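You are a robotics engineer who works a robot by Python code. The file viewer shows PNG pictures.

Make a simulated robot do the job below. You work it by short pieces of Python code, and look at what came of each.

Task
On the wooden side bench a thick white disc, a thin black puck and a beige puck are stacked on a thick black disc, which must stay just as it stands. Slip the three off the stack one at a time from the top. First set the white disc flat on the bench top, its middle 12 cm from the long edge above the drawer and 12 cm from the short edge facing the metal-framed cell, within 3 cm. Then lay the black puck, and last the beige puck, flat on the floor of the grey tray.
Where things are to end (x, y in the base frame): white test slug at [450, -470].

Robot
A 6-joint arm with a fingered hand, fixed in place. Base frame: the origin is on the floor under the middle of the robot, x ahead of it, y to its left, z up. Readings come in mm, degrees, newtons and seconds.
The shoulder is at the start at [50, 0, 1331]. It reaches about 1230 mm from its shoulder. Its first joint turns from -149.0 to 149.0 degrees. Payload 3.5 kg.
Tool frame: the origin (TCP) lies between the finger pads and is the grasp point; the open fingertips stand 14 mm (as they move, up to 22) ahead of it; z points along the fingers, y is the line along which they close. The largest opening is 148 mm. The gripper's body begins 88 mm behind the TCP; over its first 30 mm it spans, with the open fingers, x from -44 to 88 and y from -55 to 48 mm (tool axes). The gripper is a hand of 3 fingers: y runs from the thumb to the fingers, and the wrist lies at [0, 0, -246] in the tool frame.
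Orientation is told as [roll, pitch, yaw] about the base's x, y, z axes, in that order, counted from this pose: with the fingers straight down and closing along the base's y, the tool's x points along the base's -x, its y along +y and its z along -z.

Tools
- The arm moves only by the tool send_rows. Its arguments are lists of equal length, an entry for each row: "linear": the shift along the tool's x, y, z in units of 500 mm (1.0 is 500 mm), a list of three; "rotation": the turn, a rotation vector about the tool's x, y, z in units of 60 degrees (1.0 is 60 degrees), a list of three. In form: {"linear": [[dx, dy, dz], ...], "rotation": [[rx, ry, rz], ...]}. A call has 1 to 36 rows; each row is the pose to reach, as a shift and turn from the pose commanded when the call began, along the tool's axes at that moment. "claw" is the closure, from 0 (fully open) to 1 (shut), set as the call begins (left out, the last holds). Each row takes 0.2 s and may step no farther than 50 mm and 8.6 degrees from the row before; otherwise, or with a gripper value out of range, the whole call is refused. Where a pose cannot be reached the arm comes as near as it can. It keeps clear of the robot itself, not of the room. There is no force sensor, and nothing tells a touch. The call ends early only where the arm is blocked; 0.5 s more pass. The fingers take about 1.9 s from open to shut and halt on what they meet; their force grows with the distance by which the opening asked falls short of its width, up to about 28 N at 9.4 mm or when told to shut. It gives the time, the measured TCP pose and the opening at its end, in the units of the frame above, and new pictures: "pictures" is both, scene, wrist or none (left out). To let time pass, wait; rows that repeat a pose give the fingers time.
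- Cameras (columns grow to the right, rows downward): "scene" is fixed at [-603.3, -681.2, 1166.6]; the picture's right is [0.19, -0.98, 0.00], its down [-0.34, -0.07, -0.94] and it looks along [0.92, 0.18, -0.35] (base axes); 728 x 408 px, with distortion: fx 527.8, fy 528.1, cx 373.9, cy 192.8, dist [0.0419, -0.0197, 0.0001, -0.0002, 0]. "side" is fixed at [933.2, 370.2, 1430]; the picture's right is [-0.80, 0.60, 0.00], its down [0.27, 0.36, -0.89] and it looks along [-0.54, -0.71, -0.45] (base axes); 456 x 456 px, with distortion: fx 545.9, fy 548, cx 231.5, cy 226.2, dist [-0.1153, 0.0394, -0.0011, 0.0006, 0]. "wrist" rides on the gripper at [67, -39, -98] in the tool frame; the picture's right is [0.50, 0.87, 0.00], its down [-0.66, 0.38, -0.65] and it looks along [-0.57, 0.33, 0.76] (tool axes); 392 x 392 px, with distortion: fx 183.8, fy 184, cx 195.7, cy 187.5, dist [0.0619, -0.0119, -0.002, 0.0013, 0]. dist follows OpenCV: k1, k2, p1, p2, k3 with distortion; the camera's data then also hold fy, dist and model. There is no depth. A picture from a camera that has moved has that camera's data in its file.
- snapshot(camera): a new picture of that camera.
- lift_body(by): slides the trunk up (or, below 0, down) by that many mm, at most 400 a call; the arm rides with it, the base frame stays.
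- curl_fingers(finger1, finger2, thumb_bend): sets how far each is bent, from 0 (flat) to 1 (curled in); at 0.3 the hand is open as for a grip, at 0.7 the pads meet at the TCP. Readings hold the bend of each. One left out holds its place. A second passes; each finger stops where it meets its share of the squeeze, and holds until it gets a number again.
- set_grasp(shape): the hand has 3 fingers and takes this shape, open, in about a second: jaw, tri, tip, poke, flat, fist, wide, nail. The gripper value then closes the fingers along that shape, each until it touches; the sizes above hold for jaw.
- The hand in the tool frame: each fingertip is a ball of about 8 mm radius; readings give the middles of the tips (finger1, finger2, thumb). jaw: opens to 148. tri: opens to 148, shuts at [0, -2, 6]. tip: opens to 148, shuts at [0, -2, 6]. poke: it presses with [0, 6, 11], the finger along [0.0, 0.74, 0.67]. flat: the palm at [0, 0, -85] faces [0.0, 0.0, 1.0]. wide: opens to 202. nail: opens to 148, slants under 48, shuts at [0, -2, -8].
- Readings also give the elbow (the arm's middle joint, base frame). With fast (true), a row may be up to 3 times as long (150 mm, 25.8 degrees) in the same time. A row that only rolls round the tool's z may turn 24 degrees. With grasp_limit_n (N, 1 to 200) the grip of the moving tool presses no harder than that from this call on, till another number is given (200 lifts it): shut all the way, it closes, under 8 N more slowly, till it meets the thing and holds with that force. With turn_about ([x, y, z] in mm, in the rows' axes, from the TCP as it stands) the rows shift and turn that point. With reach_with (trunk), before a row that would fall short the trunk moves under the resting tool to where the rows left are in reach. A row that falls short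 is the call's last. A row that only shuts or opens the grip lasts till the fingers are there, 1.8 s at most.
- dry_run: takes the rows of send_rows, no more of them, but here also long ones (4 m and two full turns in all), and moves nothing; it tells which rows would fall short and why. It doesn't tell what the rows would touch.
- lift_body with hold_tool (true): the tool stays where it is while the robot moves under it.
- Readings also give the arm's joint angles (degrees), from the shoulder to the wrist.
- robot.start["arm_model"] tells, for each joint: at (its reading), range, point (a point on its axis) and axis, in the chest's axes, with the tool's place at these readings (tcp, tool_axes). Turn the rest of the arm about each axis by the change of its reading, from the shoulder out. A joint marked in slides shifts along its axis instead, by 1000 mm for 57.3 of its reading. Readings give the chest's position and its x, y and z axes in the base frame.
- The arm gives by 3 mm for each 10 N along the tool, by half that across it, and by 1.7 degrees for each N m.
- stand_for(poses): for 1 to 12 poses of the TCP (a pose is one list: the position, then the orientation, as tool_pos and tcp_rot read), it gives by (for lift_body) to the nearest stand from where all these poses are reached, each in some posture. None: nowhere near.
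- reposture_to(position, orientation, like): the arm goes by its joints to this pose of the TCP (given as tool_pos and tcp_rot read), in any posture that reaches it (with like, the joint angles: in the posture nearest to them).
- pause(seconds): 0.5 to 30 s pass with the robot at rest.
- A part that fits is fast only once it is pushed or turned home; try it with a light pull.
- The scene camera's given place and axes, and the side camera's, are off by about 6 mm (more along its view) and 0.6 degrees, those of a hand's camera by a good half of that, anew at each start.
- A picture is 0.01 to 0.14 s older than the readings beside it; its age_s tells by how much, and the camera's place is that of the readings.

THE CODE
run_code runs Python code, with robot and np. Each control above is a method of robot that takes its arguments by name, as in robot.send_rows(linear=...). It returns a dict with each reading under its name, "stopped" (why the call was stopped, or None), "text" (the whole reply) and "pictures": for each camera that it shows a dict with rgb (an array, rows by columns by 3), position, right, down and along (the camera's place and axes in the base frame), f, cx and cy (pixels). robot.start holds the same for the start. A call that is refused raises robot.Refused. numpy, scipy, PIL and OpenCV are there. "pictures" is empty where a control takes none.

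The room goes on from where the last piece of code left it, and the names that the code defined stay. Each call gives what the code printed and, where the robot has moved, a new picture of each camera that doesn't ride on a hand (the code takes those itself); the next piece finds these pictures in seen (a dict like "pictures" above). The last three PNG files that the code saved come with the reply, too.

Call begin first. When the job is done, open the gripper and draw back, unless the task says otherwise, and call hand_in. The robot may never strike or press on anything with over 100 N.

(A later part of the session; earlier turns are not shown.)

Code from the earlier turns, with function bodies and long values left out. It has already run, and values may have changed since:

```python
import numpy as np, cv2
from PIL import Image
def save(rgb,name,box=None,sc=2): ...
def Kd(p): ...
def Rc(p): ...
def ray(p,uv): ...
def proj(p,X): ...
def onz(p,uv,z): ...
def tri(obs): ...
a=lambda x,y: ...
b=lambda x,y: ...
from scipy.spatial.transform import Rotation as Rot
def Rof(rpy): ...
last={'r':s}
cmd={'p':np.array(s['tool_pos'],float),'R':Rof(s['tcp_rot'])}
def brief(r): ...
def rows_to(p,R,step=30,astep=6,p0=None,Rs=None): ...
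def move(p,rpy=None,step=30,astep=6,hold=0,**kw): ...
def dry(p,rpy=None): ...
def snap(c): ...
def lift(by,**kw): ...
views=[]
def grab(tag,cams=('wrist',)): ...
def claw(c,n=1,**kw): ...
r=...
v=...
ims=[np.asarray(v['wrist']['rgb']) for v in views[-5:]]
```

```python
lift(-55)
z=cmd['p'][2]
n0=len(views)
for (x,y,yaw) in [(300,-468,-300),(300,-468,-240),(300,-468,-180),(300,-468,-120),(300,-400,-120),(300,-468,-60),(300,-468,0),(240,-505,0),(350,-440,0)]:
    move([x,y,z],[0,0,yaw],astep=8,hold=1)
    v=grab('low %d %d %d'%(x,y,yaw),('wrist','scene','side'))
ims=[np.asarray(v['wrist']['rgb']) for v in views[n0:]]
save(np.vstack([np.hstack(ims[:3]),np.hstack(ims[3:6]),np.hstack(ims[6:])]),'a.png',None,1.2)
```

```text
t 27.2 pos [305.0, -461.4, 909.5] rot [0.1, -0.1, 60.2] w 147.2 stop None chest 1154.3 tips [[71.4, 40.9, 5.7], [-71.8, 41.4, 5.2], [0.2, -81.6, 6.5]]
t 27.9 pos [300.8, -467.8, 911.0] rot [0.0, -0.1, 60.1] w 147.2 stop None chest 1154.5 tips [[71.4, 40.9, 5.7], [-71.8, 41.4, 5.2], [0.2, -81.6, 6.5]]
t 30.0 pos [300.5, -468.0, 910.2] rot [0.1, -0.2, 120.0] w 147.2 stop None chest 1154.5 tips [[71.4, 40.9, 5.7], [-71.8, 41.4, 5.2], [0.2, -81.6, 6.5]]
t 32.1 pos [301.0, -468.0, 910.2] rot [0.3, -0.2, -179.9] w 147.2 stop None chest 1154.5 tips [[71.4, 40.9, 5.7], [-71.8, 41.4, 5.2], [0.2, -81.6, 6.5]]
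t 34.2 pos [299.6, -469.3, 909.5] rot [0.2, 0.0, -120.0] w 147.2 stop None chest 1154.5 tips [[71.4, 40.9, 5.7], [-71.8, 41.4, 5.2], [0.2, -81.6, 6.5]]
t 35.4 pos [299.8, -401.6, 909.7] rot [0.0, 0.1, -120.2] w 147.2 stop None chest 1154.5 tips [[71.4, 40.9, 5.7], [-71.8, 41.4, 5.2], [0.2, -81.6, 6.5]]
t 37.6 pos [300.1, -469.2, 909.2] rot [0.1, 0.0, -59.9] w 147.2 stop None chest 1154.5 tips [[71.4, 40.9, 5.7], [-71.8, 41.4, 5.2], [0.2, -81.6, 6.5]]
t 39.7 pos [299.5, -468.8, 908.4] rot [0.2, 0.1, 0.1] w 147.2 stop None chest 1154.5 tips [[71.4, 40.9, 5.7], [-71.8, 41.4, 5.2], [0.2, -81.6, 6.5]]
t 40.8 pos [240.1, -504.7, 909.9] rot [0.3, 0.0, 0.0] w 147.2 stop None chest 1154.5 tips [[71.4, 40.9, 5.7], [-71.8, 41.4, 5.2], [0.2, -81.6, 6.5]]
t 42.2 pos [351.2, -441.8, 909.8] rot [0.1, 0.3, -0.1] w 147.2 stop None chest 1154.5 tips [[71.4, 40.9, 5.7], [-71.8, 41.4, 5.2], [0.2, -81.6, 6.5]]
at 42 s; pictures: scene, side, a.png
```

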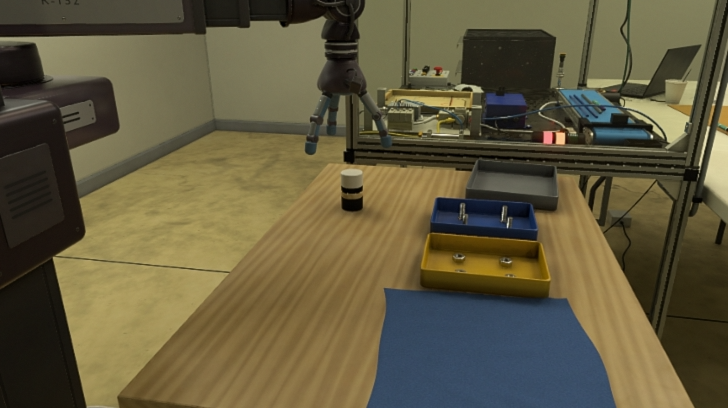

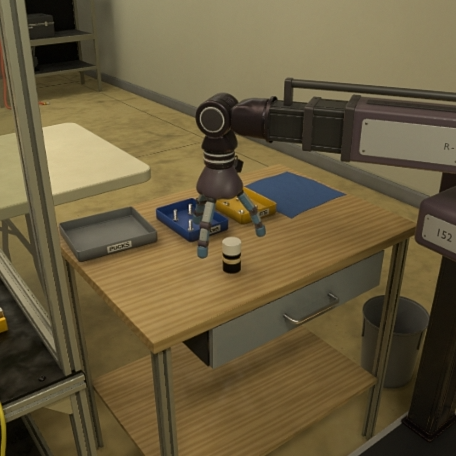

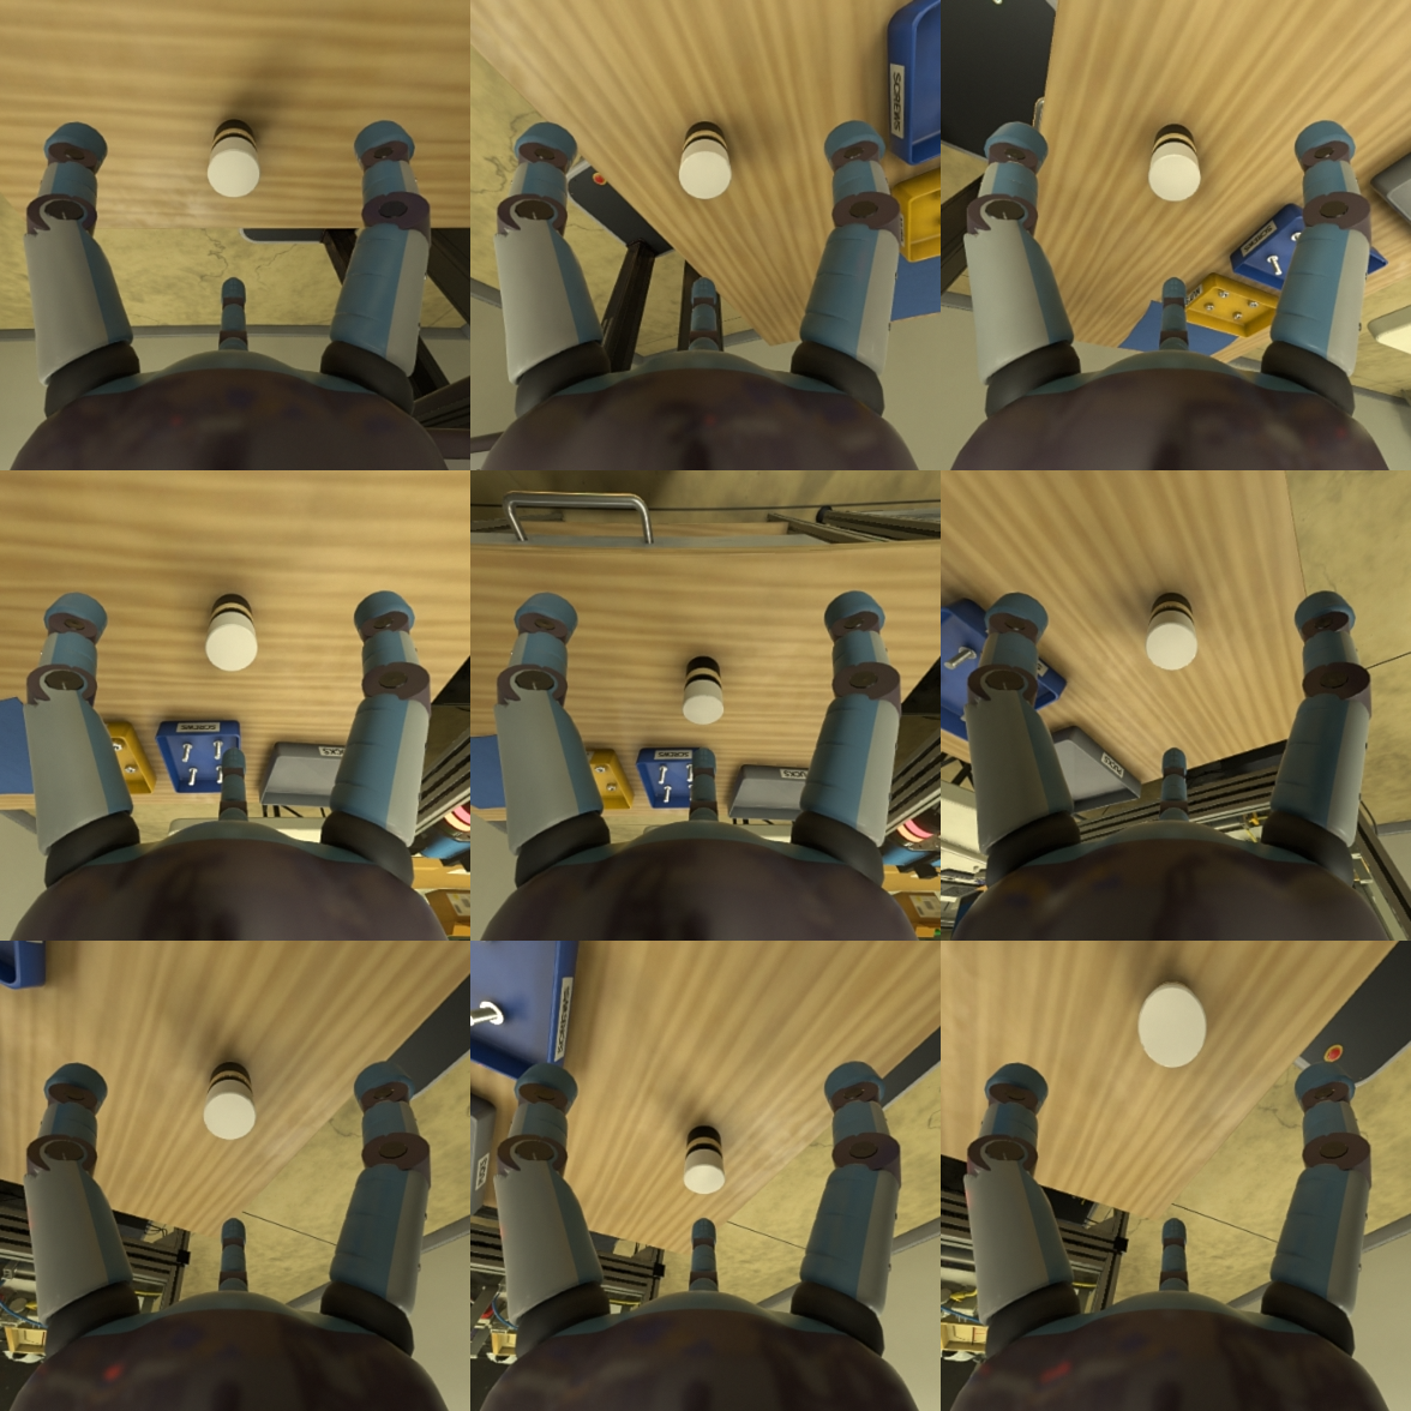

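```python
from scipy.optimize import least_squares
from scipy.ndimage import map_coordinates, gaussian_filter1d
def corr(p,e):
    q=dict(p); R=Rc(p); dR=Rot.from_rotvec(e[3:6],degrees=True).as_matrix()
    R2=dR@R
    q['position']=np.array(p['position'])+R.T@np.array(e[:3]); q['right'],q['down'],q['along']=R2
    return q
def circ(c,r,z,th): return np.c_[c[0]+r*np.cos(th),c[1]+r*np.sin(th),np.full(len(th),z)]
def edgepts(p,img,c,r,z,th,sign,rng=4):
    uv=proj(p,circ(c,r,z,th)); uv2=proj(p,circ(c,r,z,th+1e-3)); t=uv2-uv; t/=np.linalg.norm(t,axis=1)[:,None]
    n=np.c_[t[:,1],-t[:,0]]; c0=proj(p,[c[0],c[1],z])[0]; n*=np.sign(((uv-c0)*n).sum(1))[:,None]
    ss=np.arange(-rng,rng+.01,.1); out=[]
    for i in range(len(th)):
        P=uv[i]+ss[:,None]*n[i]
        if P.min()<2 or P[:,0].max()>img.shape[1]-3 or P[:,1].max()>img.shape[0]-3: continue
        pr=map_coordinates(img,[P[:,1],P[:,0]],order=3,mode='nearest')
        g=sign*gaussian_filter1d(pr,4,order=1,mode='nearest')
        k=np.argmax(g)
        if 0<k<len(ss)-1 and g[k]>0.8: out.append(P[k])
    return np.array(out)
def resid_circle(p,pts,c,r,z):
    K,d=Kd(p); n=cv2.undistortPoints(pts[:,None,:].astype(float),K,d)[:,0]
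    v=np.c_[n,np.ones(len(n))]@Rc(p); o=p['position']
    t=(z-o[2])/v[:,2]; X=o+v*t[:,None]
    return (np.linalg.norm(X[:,:2]-np.array(c),axis=1)-r)*p['f']/t
use=[v for v in views if not v['tag'].startswith('claw')]
x=np.array([300,-468,863,20,25, 0,0,0,0,0,0.])
for it,rng in enumerate((6,3,2)):
    data=[]
    for v in use:
        p=corr(v['wrist'],x[5:]); img=np.asarray(p['rgb'])[:,:,2].astype(float)
        dv=x[:2]-p['position'][:2]; a0=np.arctan2(dv[1],dv[0]); 
        top=edgepts(p,img,x[:2],x[3],x[2],a0+np.radians(np.linspace(-90,90,25)),-1,rng)
        bot=edgepts(p,img,x[:2],x[3],x[2]-x[4],a0+np.pi+np.radians(np.linspace(-45,45,11)),-1,min(rng,3)) if (np.linalg.norm(dv)>60 and p['position'][2]<1100) else np.zeros((0,2))
        data.append((v,top,bot))
    def F(x):
        o=[]
        for v,top,bot in data:
            p=corr(v['wrist'],x[5:])
            if len(top): o+=list(resid_circle(p,top,x[:2],x[3],x[2]))
            if len(bot): o+=list(resid_circle(p,bot,x[:2],x[3],x[2]-x[4]))
        o+=list(x[5:8]/3.5*2)+list(x[8:]/.35*2)
        return np.array(o)
    sol=least_squares(F,x,loss='soft_l1',f_scale=1.); x=sol.x
    print(np.round(x,2).tolist(),np.std(sol.fun))
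for v,top,bot in data:
    p=corr(v['wrist'],x[5:]); 
    print(v['tag'],len(top),len(bot),'%.2f %.2f'%(np.mean(resid_circle(p,top,x[:2],x[3],x[2])),np.std(resid_circle(p,top,x[:2],x[3],x[2]))))
xw=x.copy()
def overlay(p,circles,box,sc,name=None,pts=()):
    im=np.array(Image.fromarray(np.asarray(p['rgb']).astype(np.uint8)).crop(box).resize(((box[2]-box[0])*sc,(box[3]-box[1])*sc),Image.BICUBIC))
    for c,r,z in circles:
        for u in proj(p,circ(c,r,z,np.linspace(0,2*np.pi,48))):
            cv2.circle(im,(int(round((u[0]-box[0]+.5)*sc-.5)),int(round((u[1]-box[1]+.5)*sc-.5))),1,(255,0,0),-1)
    for X,rad in pts:
        u=proj(p,X)[0]; dep=(np.array(X)-p['position'])@p['along']
        cv2.circle(im,(int(round((u[0]-box[0]+.5)*sc-.5)),int(round((u[1]-box[1]+.5)*sc-.5))),int(round(rad*p['f']/dep*sc)),(0,255,0),1)
    if name: Image.fromarray(im).save(name)
    return im
p=corr(views[-2]['wrist'],x[5:])
i1=overlay(p,[(x[:2],x[3],x[2]-h) for h in (0,25,35,45,70)],(160,140,230,220),10)
i2=overlay(p,[],(160,140,230,220),10)
Image.fromarray(np.hstack([i1,i2])).save('a.png')
```

```text
[299.25, -469.58, 850.08, 20.27, 37.9, 1.57, -7.72, -3.24, 0.16, -0.3, 0.01] 1.566020069499251
[299.02, -469.71, 846.16, 20.21, 44.65, 2.12, -10.54, -2.67, 0.25, -0.12, -0.13] 0.9150826111958716
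[298.98, -469.9, 845.52, 20.29, 45.76, 2.01, -10.84, -2.33, 0.24, -0.15, -0.13] 0.6714289267981582
400 high 16 0 -0.04 0.35
305 high 25 0 -0.06 0.39
305 965 25 11 -0.04 0.12
yaw-60 25 11 -0.33 0.33
yaw-120 25 11 -0.20 0.21
yaw-180 25 11 0.08 0.23
yaw-240 25 11 0.01 0.67
yaw-300 25 11 -0.35 1.25
low 300 -468 -300 25 11 -1.19 0.48
low 300 -468 -240 25 11 0.18 0.38
low 300 -468 -180 25 11 0.20 0.21
low 300 -468 -120 25 11 -0.06 0.14
low 300 -400 -120 25 11 0.67 0.58
low 300 -468 -60 25 11 -0.25 0.64
low 300 -468 0 25 11 0.24 0.62
low 240 -505 0 25 11 -0.09 0.19
low 350 -440 0 25 0 0.74 0.43
at 42 s; pictures: a.png
```

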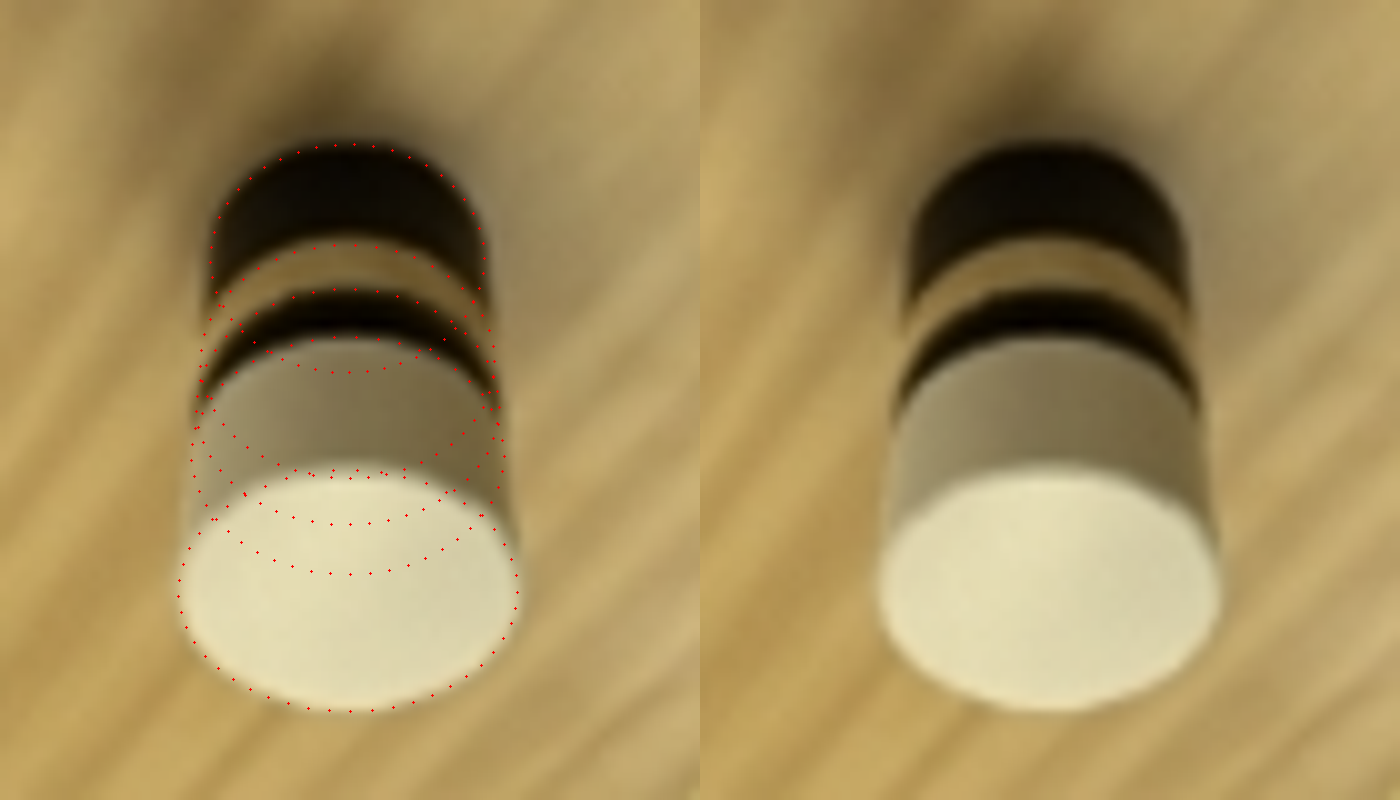

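```python
def tips_base(r):
    R=Rof(r['tcp_rot']); return np.array(r['tool_pos'])+np.array(r['fingertips'])@R.T
v=[v for v in views if v['tag']=='claw0.7'][0]
T=tips_base(v['r']); print(T)
i1=overlay(v['wrist'],[],(110,120,280,250),4,pts=[(t,8) for t in T])
i2=overlay(corr(v['wrist'],xw[5:]),[],(110,120,280,250),4,pts=[(t,8) for t in T])
Image.fromarray(np.hstack([i1,i2])).save('a.png')
cs=[((299,-469.8),20,z) for z in (850,780)]
i1=overlay(v['scene'],cs,(310,90,390,220),7,pts=[(t,8) for t in T])
i2=overlay(v['side'],cs,(195,160,275,290),7,pts=[(t,8) for t in T])
Image.fromarray(np.hstack([i1,i2])).save('b.png')
v=views[-3];T=tips_base(v['r'])
i1=overlay(v['wrist'],[],(20,80,370,280),4,'c.png',pts=[(t,8) for t in T])
```

```text
[[ 279.4 -446.4  959.2]
 [ 331.7 -445.8  959.3]
 [ 305.  -491.2  959.4]]
at 42 s; pictures: a.png, b.png, c.png
```

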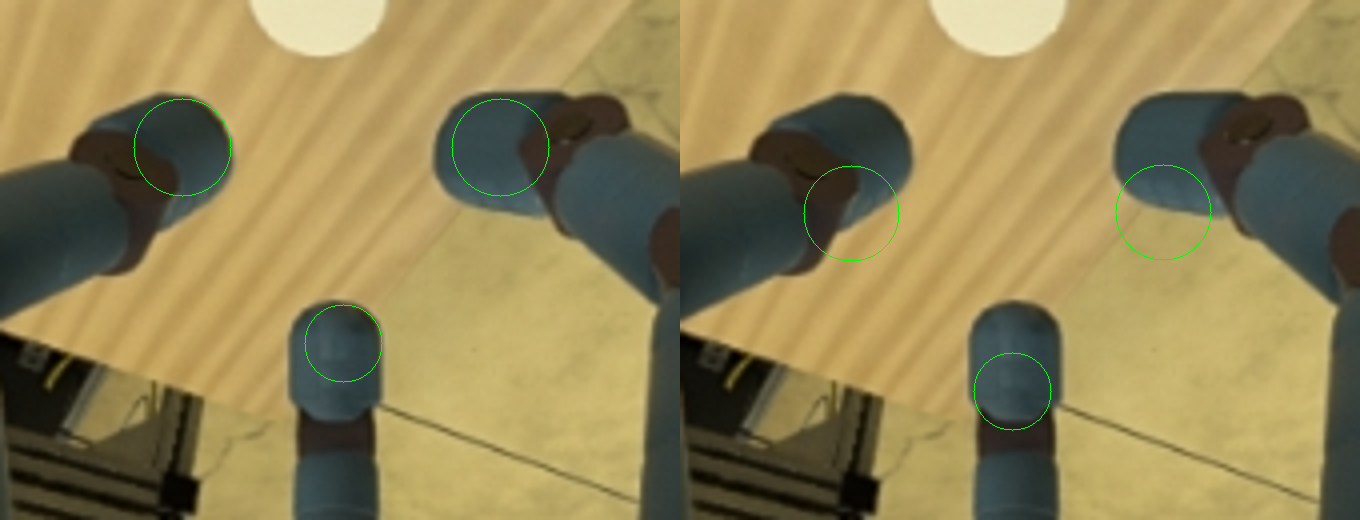

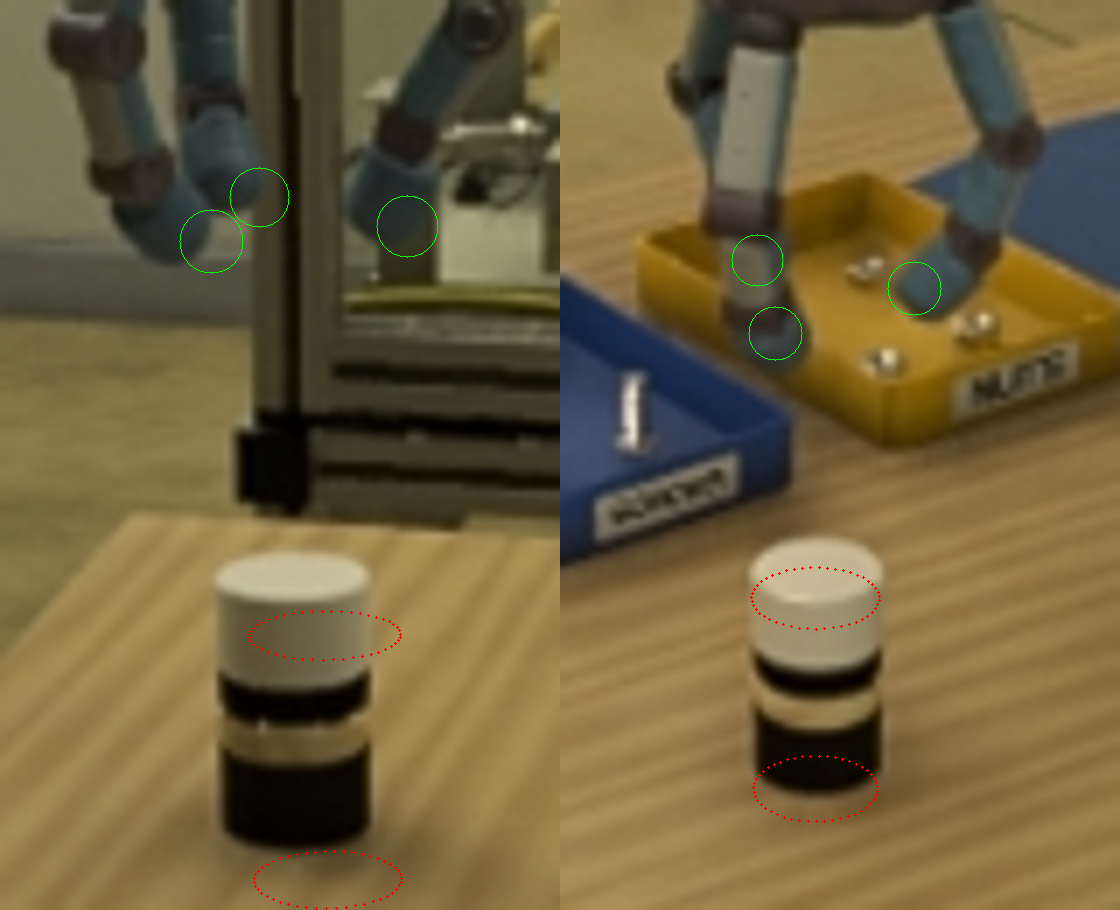

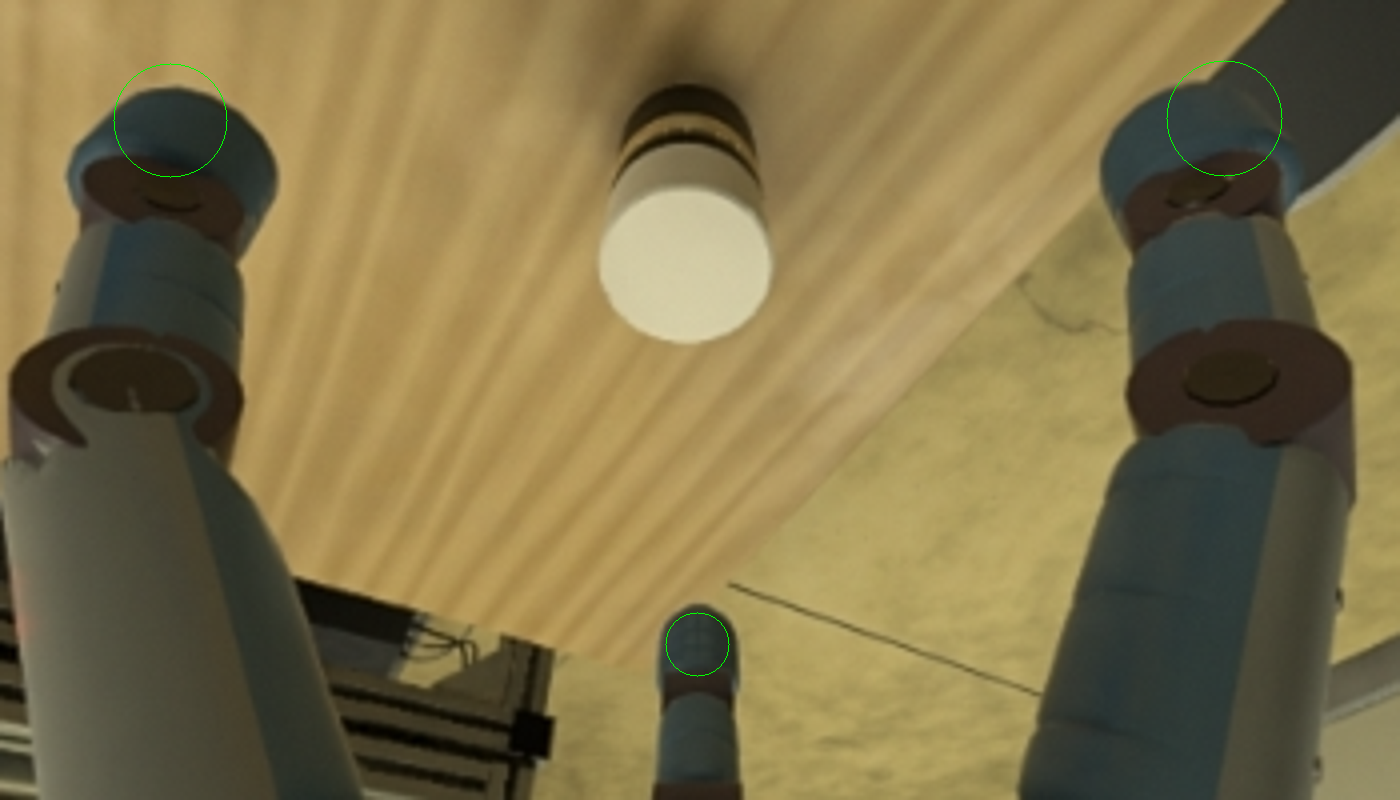

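```python
def F2(x,pw):
    o=[]
    for v,top,bot in data:
        p=corr(v['wrist'],x[4:])
        if len(top): o+=list(resid_circle(p,top,x[:2],x[3],x[2])/2.5)
    o+=list(x[4:7]/3.5*pw)+list(x[7:]/.35*pw)
    return np.array(o)
for pw in (100,1,0.1):
    sol=least_squares(F2,np.array([300,-468,860,20,0,0,0,0,0,0.]),args=(pw,))
    x=sol.x; print(pw,np.round(x,2).tolist(),np.std(sol.fun)*2.5)
    print([ '%.1f'%np.std(resid_circle(corr(v['wrist'],x[4:]),top,x[:2],x[3],x[2])) for v,top,bot in data])
for v,top,bot in data:
    p=v['wrist']
    out=[]
    for z in (850,860):
        so=least_squares(lambda c:resid_circle(p,top,c[:2],c[2],z),[300,-468,20]); out.append(so.x)
    print(v['tag'],out, p['position'], p['age_s'])
```

```text
100 [299.68, -469.94, 856.39, 23.56, 0.08, -0.02, -0.02, -0.0, -0.0, -0.0] 2.4828299436667276
['2.8', '1.1', '1.7', '1.8', '1.8', '2.1', '2.8', '2.9', '1.8', '2.1', '2.7', '2.5', '2.5', '1.9', '1.9', '1.2', '3.4']
1 [299.13, -469.88, 850.85, 20.3, 2.06, -6.9, -5.88, 0.12, -0.15, -0.12] 0.732672606971741
['0.4', '0.4', '0.1', '0.3', '0.2', '0.2', '0.6', '1.1', '0.4', '0.5', '0.2', '0.1', '0.6', '0.6', '0.7', '0.3', '0.4']
0.1 [299.12, -469.9, 848.78, 20.25, 1.86, -9.06, -4.89, 0.34, -0.21, -0.13] 0.6434107545418534
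['0.4', '0.5', '0.1', '0.3', '0.2', '0.2', '0.6', '1.1', '0.5', '0.4', '0.2', '0.1', '0.6', '0.6', '0.7', '0.2', '0.4']
400 high [array([ 306.8, -468.3,   20.2]), array([ 307.6, -469.3,   19.6])] [ 331.4 -500.9 1183. ] 0.091
305 high [array([ 307.4, -467.7,   20.3]), array([ 305.2, -468.7,   19.7])] [ 236.5 -499.6 1183. ] 0.104
305 965 [array([ 308.3, -467.8,   20.2]), array([ 304.9, -469.3,   19.3])] [ 237.1 -499.8 1062.4] 0.097
yaw-60 [array([ 304.8, -477. ,   20.1]), array([ 301.7, -474.4,   19.2])] [ 237.5 -422.9 1062. ] 0.11
yaw-120 [array([ 296.5, -478.6,   20.3]), array([ 296.9, -474.2,   19.3])] [ 304.8 -384.3 1062.1] 0.114
yaw-180 [array([ 289.9, -472.4,   20.4]), array([ 293.8, -470.1,   19.4])] [ 371.5 -423.3 1063.7] 0.118
yaw-240 [array([ 293.1, -462.1,   20.4]), array([ 296.7, -463.8,   19.4])] [ 371.3 -498.7 1062.9] 0.121
yaw-300 [array([ 303.8, -461.6,   20.5]), array([ 303.9, -465.2,   19.5])] [ 306.8 -539.  1063.6] 0.091
low 300 -468 -300 [array([ 301.7, -462.1,   20.1]), array([ 301.6, -467.5,   18.8])] [ 300.2 -546.8 1006.7] 0.111
low 300 -468 -240 [array([ 291.8, -463.4,   20.4]), array([ 296.6, -466.1,   19.1])] [ 366.4 -506.9 1007.8] 0.098
low 300 -468 -180 [array([ 289.5, -472.2,   20.5]), array([ 294.4, -469.4,   19.2])] [ 366.6 -428.9 1007.4] 0.102
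low 300 -468 -120 [array([ 296.5, -479. ,   20.4]), array([ 296.7, -473.5,   19.1])] [ 299.2 -391.1 1007.4] 0.105
low 300 -400 -120 [array([ 295.6, -480.3,   20.4]), array([ 295.8, -470.4,   19.1])] [ 298.8 -323.6 1008.4] 0.107
low 300 -468 -60 [array([ 306.1, -476. ,   20.2]), array([ 301.4, -473.1,   18.9])] [ 232.6 -429.8 1007.6] 0.111
low 300 -468 0 [array([ 308.4, -466.6,   20.3]), array([ 303.6, -469.1,   19. ])] [ 232.7 -506.1 1007.1] 0.114
low 240 -505 0 [array([ 307.8, -467.6,   20.4]), array([ 299.2, -472.5,   19.1])] [ 172.9 -544.3 1007.4] 0.1
low 350 -440 0 [array([ 309.1, -467.5,   20.5]), array([ 307.5, -468.2,   19.2])] [ 284.4 -479.6 1008. ] 0.119
at 42 s; pictures: none, as the robot has not moved
```

```python
LW=245.6
def movew(wxy,R,step=30,astep=5,hold=1,**kw):
    p0,Rs=cmd['p'],cmd['R']; w0=p0-Rs[:,2]*LW; w1=np.array([wxy[0],wxy[1],w0[2]])
    rv=Rot.from_matrix(Rs.T@R).as_rotvec(degrees=True)
    n=max(1,int(np.ceil(max(np.linalg.norm(w1-w0)/20,np.linalg.norm(rv)/astep))))
    L=[];A=[]
    for i in range(1,n+1):
        Ri=Rs@Rot.from_rotvec(rv*i/n,degrees=True).as_matrix(); pi=w0+(w1-w0)*i/n+Ri[:,2]*LW
        L.append(list(Rs.T@(pi-p0)/500));A.append(list(rv*i/n/60))
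    L+=[L[-1]]*hold;A+=[A[-1]]*hold
    d=robot.dry_run(linear=L,rotation=A)
    if 'every row' not in d['text']: print(d['text']); return None
    r=robot.send_rows(linear=L,rotation=A,**kw); last['r']=r
    if r['stopped']: print(r['text']); cmd['p']=np.array(r['tool_pos'],float);cmd['R']=Rof(r['tcp_rot'])
    else: cmd['p']=pi;cmd['R']=R
    brief(r);return r
lift(15)
C=np.array([299.1,-469.9]); dirv=np.array([np.cos(np.radians(30)),np.sin(np.radians(30)),0])
def tilt(a,yaw=0):
    d=Rot.from_euler('z',yaw,degrees=True).apply(dirv)
    return Rot.from_rotvec(np.cross([0,0,-1],d)*a,degrees=True).as_matrix()@Rof([0,0,yaw])
n1=len(views)
for a_,d_ in [(-30,130),(-15,70),(15,-80),(32,-160),(32,-200)]:
    r=movew(C+d_*dirv[:2],tilt(a_))
    if r: grab('tilt %d %d'%(a_,d_),('wrist','scene','side'))
ims=[np.asarray(v['wrist']['rgb']) for v in views[n1:]]
while len(ims)<6: ims.append(np.zeros_like(ims[0]))
save(np.vstack([np.hstack(ims[:3]),np.hstack(ims[3:])]),'a.png',None,1.3)
```

```text
t 43.0 pos [350.9, -440.1, 925.0] rot [0.2, 0.2, -0.1] w 147.2 stop None chest 1170.6 tips [[71.4, 40.9, 5.7], [-71.8, 41.4, 5.2], [0.2, -81.6, 6.5]]
t 44.6 pos [305.8, -468.0, 957.1] rot [-16.1, 25.5, -3.7] w 147.2 stop None chest 1170.3 tips [[71.4, 40.9, 5.7], [-71.8, 41.4, 5.2], [0.2, -81.6, 6.5]]
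t 45.8 pos [306.3, -468.3, 932.9] rot [-7.7, 13.0, -0.9] w 147.2 stop None chest 1170.2 tips [[71.4, 40.9, 5.7], [-71.8, 41.4, 5.2], [0.2, -81.6, 6.5]]
t 47.9 pos [285.4, -478.7, 933.9] rot [7.7, -12.9, -0.9] w 147.2 stop None chest 1170.7 tips [[71.4, 40.9, 5.7], [-71.8, 41.4, 5.2], [0.2, -81.6, 6.5]]
t 49.4 pos [274.4, -485.8, 962.4] rot [17.4, -27.2, -4.3] w 147.2 stop None chest 1170.7 tips [[71.4, 40.9, 5.7], [-71.8, 41.4, 5.2], [0.2, -81.6, 6.5]]
t 50.3 pos [241.1, -505.5, 962.4] rot [17.5, -27.1, -4.3] w 147.2 stop None chest 1170.7 tips [[71.4, 40.9, 5.7], [-71.8, 41.4, 5.2], [0.2, -81.6, 6.5]]
at 50 s; pictures: scene, side, a.png
```

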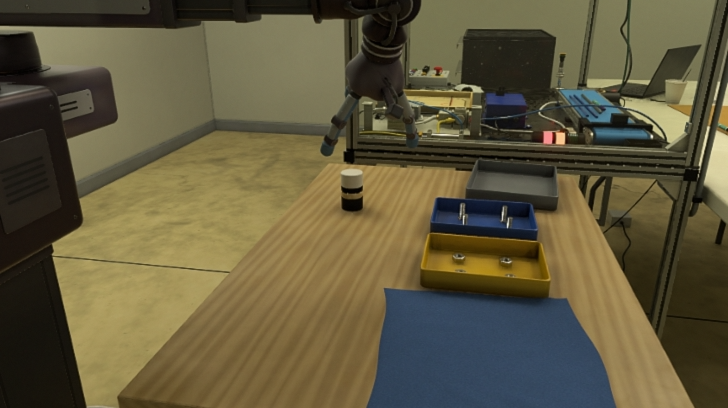

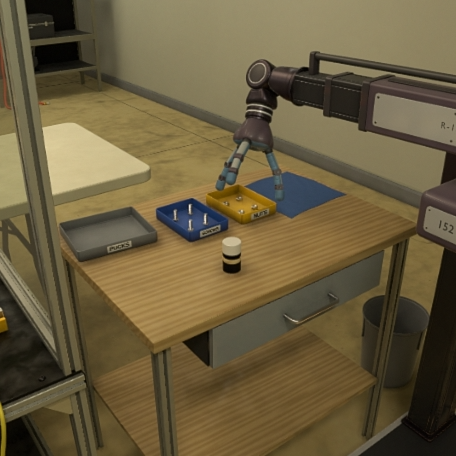

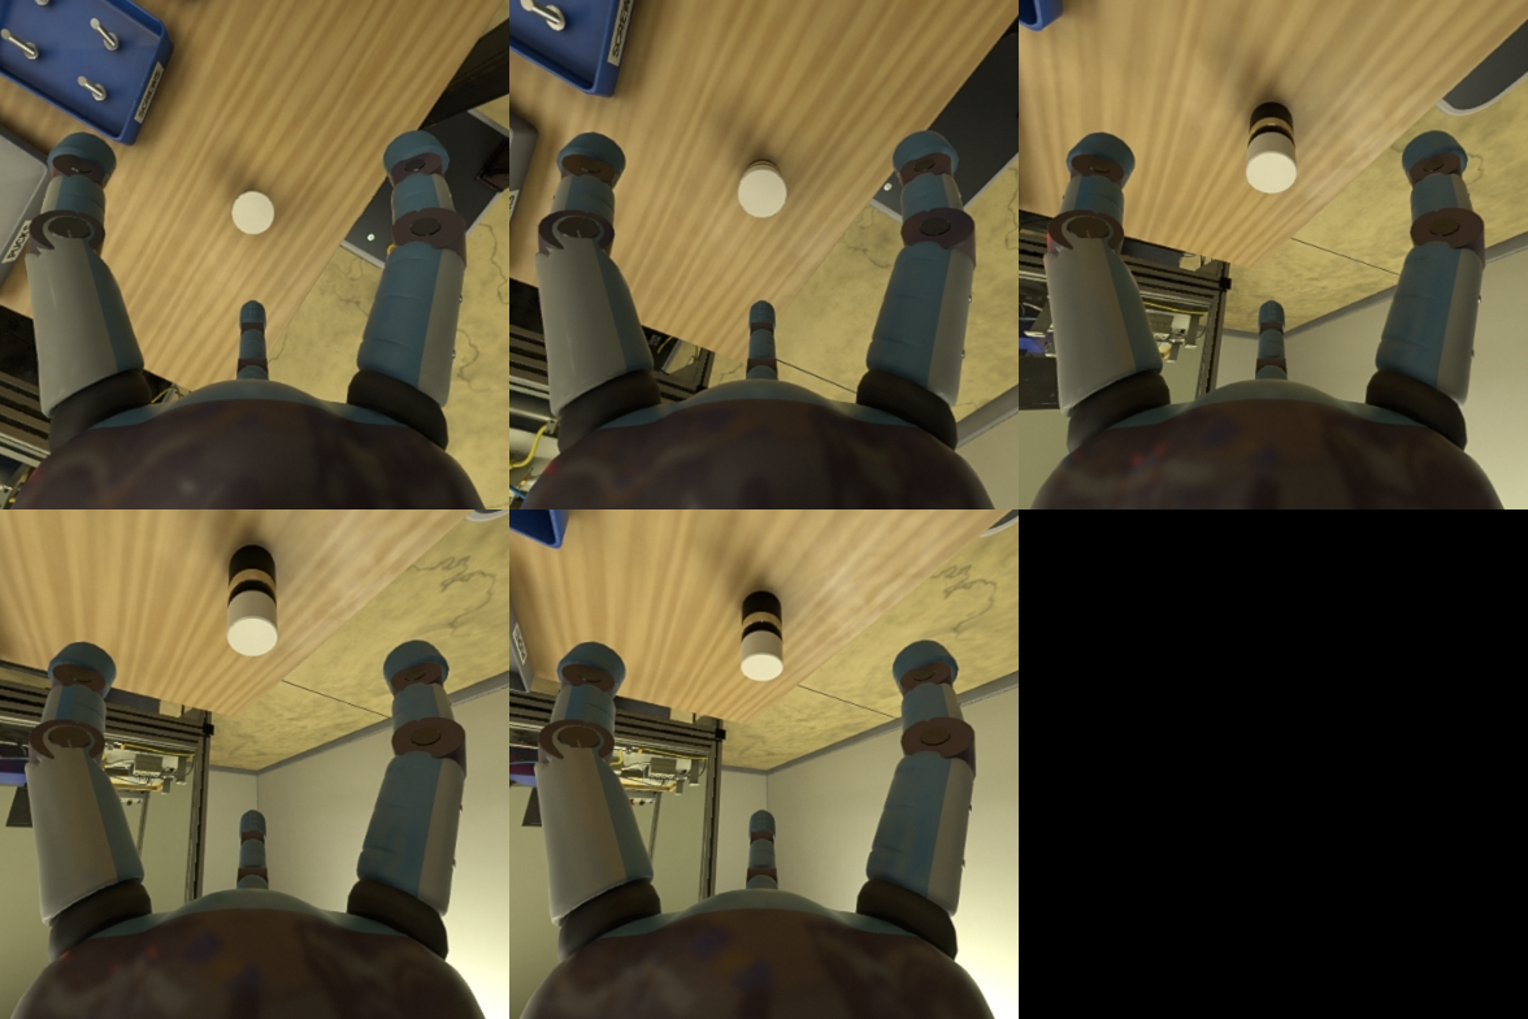

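```python
use=[v for v in views if not v['tag'].startswith('claw')]
x=np.array([299.1,-469.9,860,20.3, 2,0,-13,0,0,0.])
def getdata(x,rng):
    data=[]
    for v in use:
        p=corr(v['wrist'],x[4:]); img=np.asarray(p['rgb'])[:,:,2].astype(float)
        dv=x[:2]-p['position'][:2]; a0=np.arctan2(dv[1],dv[0])
        span=180 if np.linalg.norm(dv)<20 else 90
        top=edgepts(p,img,x[:2],x[3],x[2],a0+np.radians(np.linspace(-span,span,25)),-1,rng)
        data.append((v,top,None))
    return data
for rng in (5,3,2):
    data=getdata(x,rng)
    sol=least_squares(F2,x,args=(0.2,),loss='soft_l1',f_scale=.5); x=sol.x
    print(np.round(x,2).tolist(),np.std(sol.fun)*2.5)
print([ '%.1f/%.1f'%(np.mean(q),np.std(q)) for q in [resid_circle(corr(v['wrist'],x[4:]),top,x[:2],x[3],x[2]) for v,top,bot in data]])
J=sol.jac; print('sd',np.round(np.sqrt(np.diag(np.linalg.inv(J.T@J))),2).tolist())
xw=x.copy(); EW=x[4:].copy()
def zprofile(p,c,r,z0,z1,span=30):
    img=np.asarray(p['rgb']).astype(float).mean(2)
    dv=p['position'][:2]-c; a0=np.arctan2(dv[1],dv[0]); th=a0+np.radians(np.linspace(-span,span,15))
    zs=np.arange(z0,z1,.1); pr=[]
    U=np.array([proj(p,circ(c,r,z,th)) for z in zs])
    pr=map_coordinates(img,[U[...,1],U[...,0]],order=3).mean(1)
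    g=gaussian_filter1d(pr,6,order=1)
    from scipy.signal import find_peaks
    k,_=find_peaks(np.abs(g),height=.35,distance=25)
    return [(round(zs[i],1),round(g[i],1)) for i in k]
for v in use:
    if v['tag'] in('low 300 -400 -120','low 240 -505 0','tilt 15 -80','tilt 32 -160','tilt 32 -200'):
        print(v['tag'],zprofile(corr(v['wrist'],EW),x[:2],x[3],775,870))
p=corr(views[-2]['wrist'],EW)
i1=overlay(p,[(x[:2],x[3],x[2]-h) for h in (0,25,35,47,72)],(160,15,230,125),9)
i2=overlay(p,[],(160,15,230,125),9)
Image.fromarray(np.hstack([i1,i2])).save('a.png')
v=[v for v in views if v['tag']=='claw0.7'][0];T=tips_base(v['r'])
overlay(corr(v['wrist'],EW),[],(110,120,280,250),6,'b.png',pts=[(t,8) for t in T])
v=[v for v in views if v['tag']=='low 300 -468 0'][0];T=tips_base(v['r'])
i1=overlay(corr(v['wrist'],EW),[],(20,80,370,280),4,'c.png',pts=[(t,8) for t in T])
```

```text
[299.13, -469.86, 860.91, 20.29, 1.89, -1.15, -13.81, 0.34, -0.2, -0.12] 0.7030950026172988
[299.14, -469.86, 860.89, 20.3, 1.97, -1.17, -13.8, 0.35, -0.18, -0.12] 0.7079350645438123
[299.14, -469.86, 860.88, 20.3, 1.96, -1.21, -13.78, 0.35, -0.18, -0.12] 0.6728449295698123
['0.0/0.3', '-0.0/0.4', '-0.1/0.1', '-0.4/0.3', '-0.2/0.2', '0.2/0.3', '0.1/0.6', '-0.4/1.2', '-1.3/0.5', '0.2/0.5', '0.2/0.2', '-0.1/0.1', '0.7/0.6', '-0.4/0.6', '0.1/0.6', '-0.2/0.2', '0.6/0.4', '0.1/0.5', '0.4/0.5', '0.3/0.2', '-0.9/0.6', '0.5/0.6']
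sd [0.22, 0.21, 1.04, 0.28, 1.17, 1.18, 1.25, 0.27, 0.34, 0.27]
low 300 -400 -120 [(np.float64(792.3), np.float64(-1.6)), (np.float64(816.6), np.float64(2.5)), (np.float64(828.0), np.float64(-2.5)), (np.float64(837.9), np.float64(3.4)), (np.float64(862.1), np.float64(1.3))]
low 240 -505 0 [(np.float64(789.8), np.float64(-1.3)), (np.float64(814.0), np.float64(2.0)), (np.float64(825.3), np.float64(-2.0)), (np.float64(835.6), np.float64(3.1)), (np.float64(860.4), np.float64(2.3))]
tilt 15 -80 [(np.float64(792.3), np.float64(-1.4)), (np.float64(816.3), np.float64(2.2)), (np.float64(824.1), np.float64(0.4)), (np.float64(827.4), np.float64(-2.3)), (np.float64(837.0), np.float64(3.1)), (np.float64(862.4), np.float64(2.2))]
tilt 32 -160 [(np.float64(789.0), np.float64(-2.0)), (np.float64(813.7), np.float64(3.1)), (np.float64(824.3), np.float64(-2.6)), (np.float64(834.7), np.float64(3.9)), (np.float64(860.2), np.float64(2.8))]
tilt 32 -200 [(np.float64(792.0), np.float64(-2.0)), (np.float64(816.2), np.float64(2.9)), (np.float64(826.8), np.float64(-2.9)), (np.float64(837.1), np.float64(3.9)), (np.float64(862.1), np.float64(3.0))]
at 50 s; pictures: a.png, b.png, c.png
```

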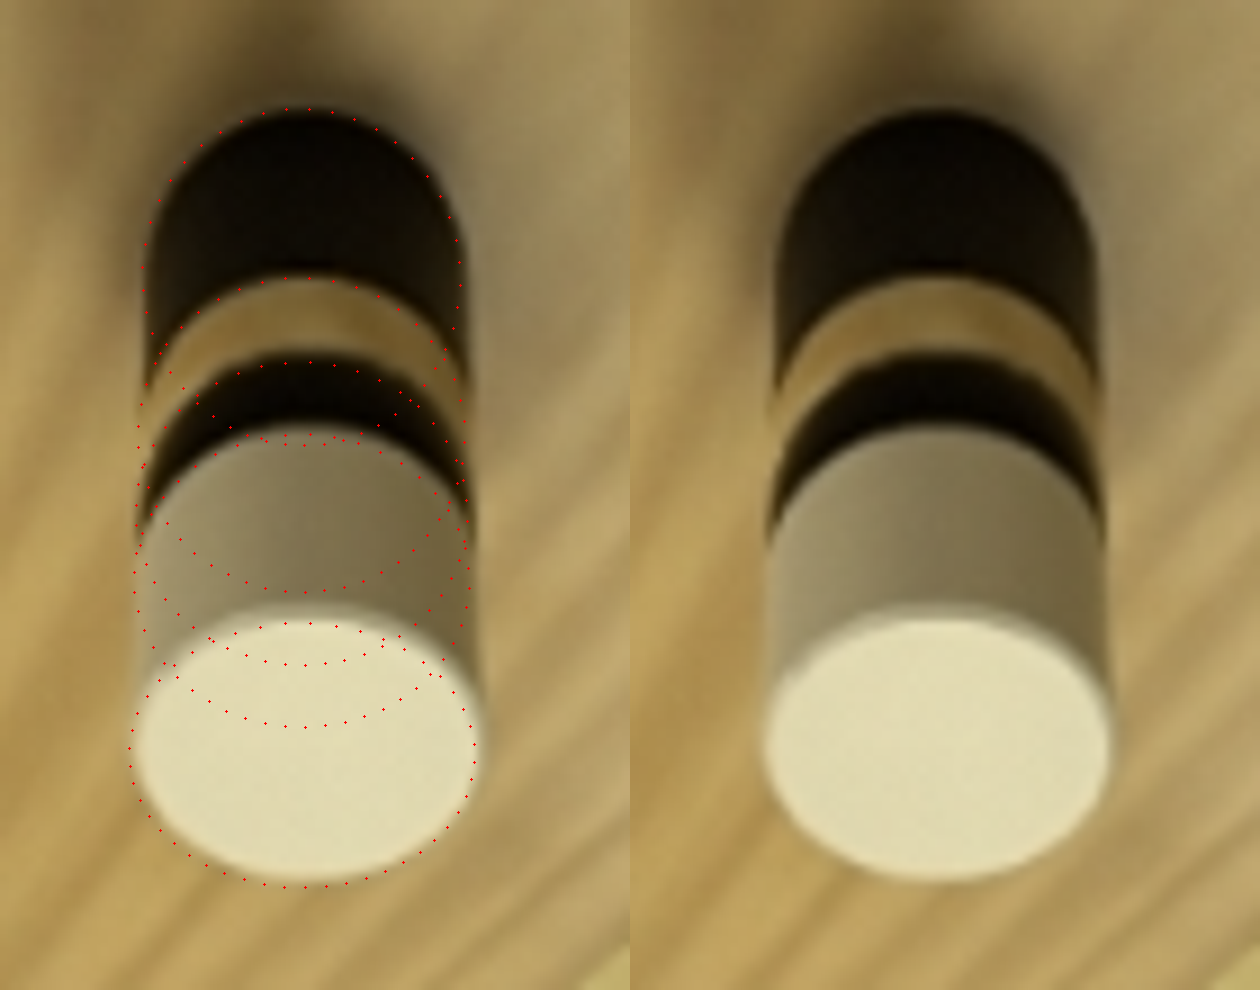

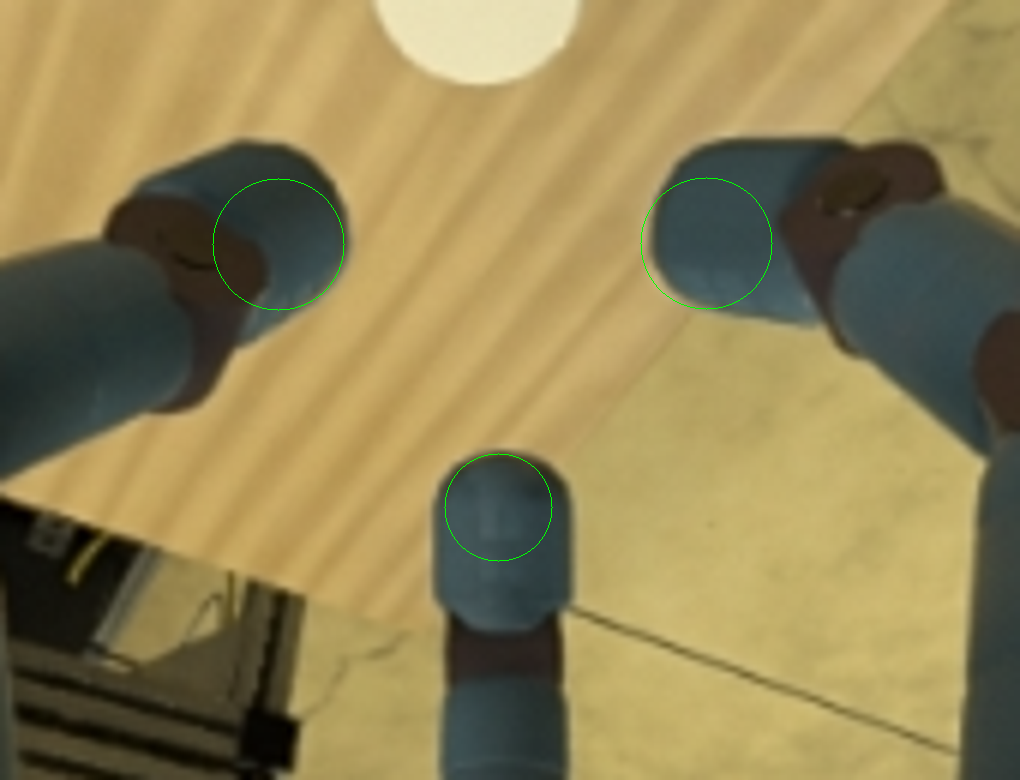

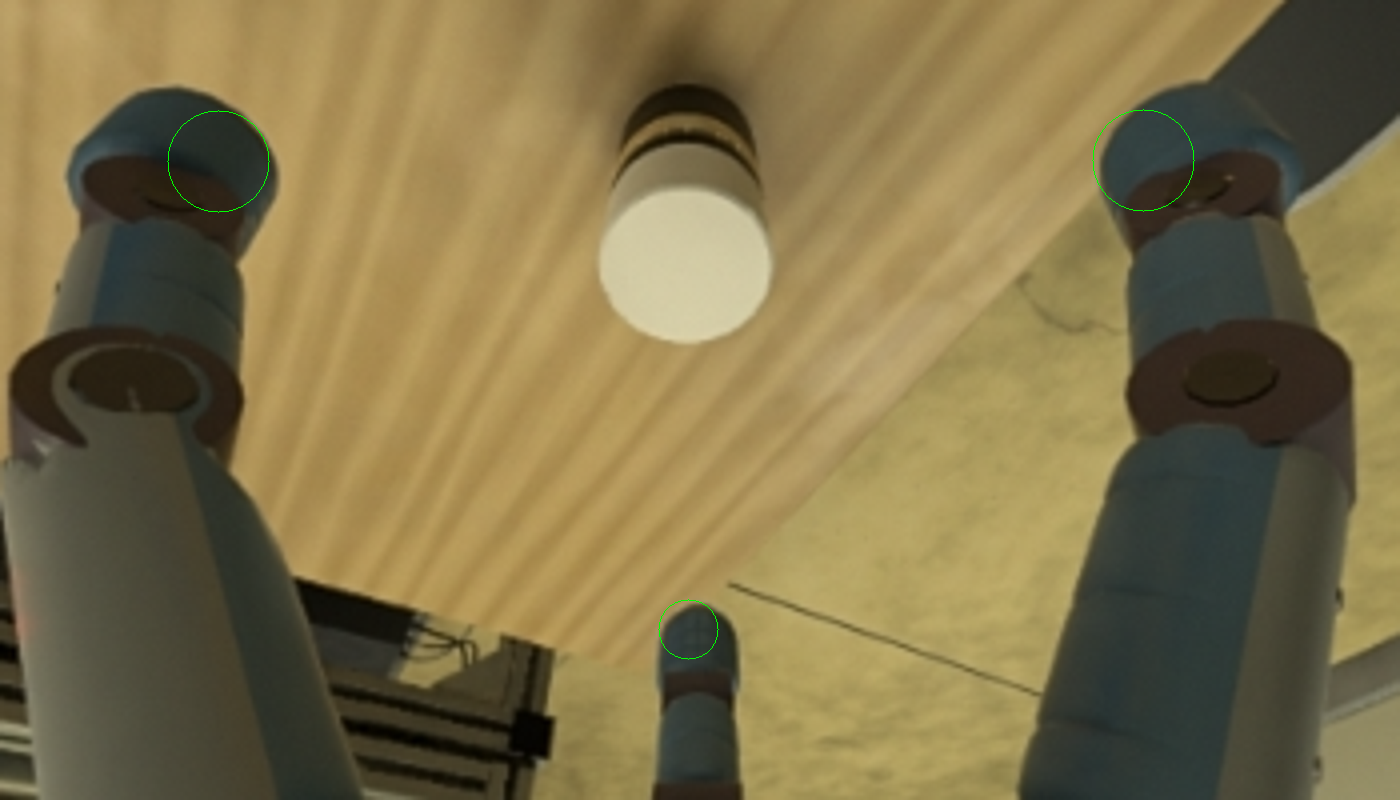

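```python
C=xw[:2].copy()
movew(C,Rof([0,0,0]))
print(cmd['p'])
claw(0.5,3)
lift(880-cmd['p'][2])
lift(854-cmd['p'][2])
def look(tag,zs=(790,815,826,836,861),c=None):
    c=C if c is None else c
    v=grab(tag,('wrist','scene','side'))
    T=tips_base(v['r']); print('tips',T.tolist(),'mean',T.mean(0))
    p=corr(v['wrist'],EW)
    overlay(p,[(c,20.3,z) for z in zs[-1:]],(100,90,290,260),5,'a.png',pts=[(t,8) for t in T])
    u=proj(v['scene'],last['r']['tool_pos'])[0].astype(int); u2=proj(v['side'],last['r']['tool_pos'])[0].astype(int)
    i1=overlay(v['scene'],[],(u[0]-45,u[1]-40,u[0]+35,u[1]+45),9)
    i2=overlay(v['side'],[],(u2[0]-40,u2[1]-40,u2[0]+40,u2[1]+45),9)
    Image.fromarray(np.hstack([i1,i2])).save('b.png')
    return v
v=look('white pre')
```

```text
t 52.9 pos [300.3, -471.5, 923.8] rot [-0.1, 0.0, 0.1] w 147.2 stop None chest 1171.1 tips [[71.4, 40.9, 5.7], [-71.8, 41.4, 5.2], [0.2, -81.6, 6.5]]
[ 299.1 -469.9  925. ]
t 55.1 pos [300.3, -471.5, 923.9] rot [-0.1, -0.1, 0.1] w 74.2 stop None chest 1171.2 tips [[39.0, 22.8, 6.2], [-38.6, 22.0, 5.1], [-0.3, -45.1, 6.1]]
t 56.2 pos [299.9, -471.2, 879.9] rot [-0.1, -0.1, 0.1] w 74.2 stop None chest 1125.5 tips [[39.0, 22.8, 6.2], [-38.6, 22.0, 5.1], [-0.3, -45.1, 6.1]]
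t 57.1 pos [300.4, -471.6, 853.7] rot [-0.1, -0.1, 0.1] w 74.2 stop None chest 1098.5 tips [[39.0, 22.8, 6.2], [-38.6, 22.0, 5.1], [-0.3, -45.1, 6.1]]
tips [[261.3712347163016, -448.87893916723544, 847.3921576538573], [338.9704689509143, -449.54158295214586, 848.6289880448289], [300.789240945699, -516.7099671649491, 847.6792563695668]] mean [ 300.4 -471.7  847.9]
at 57 s; pictures: scene, side, a.png, b.png
```

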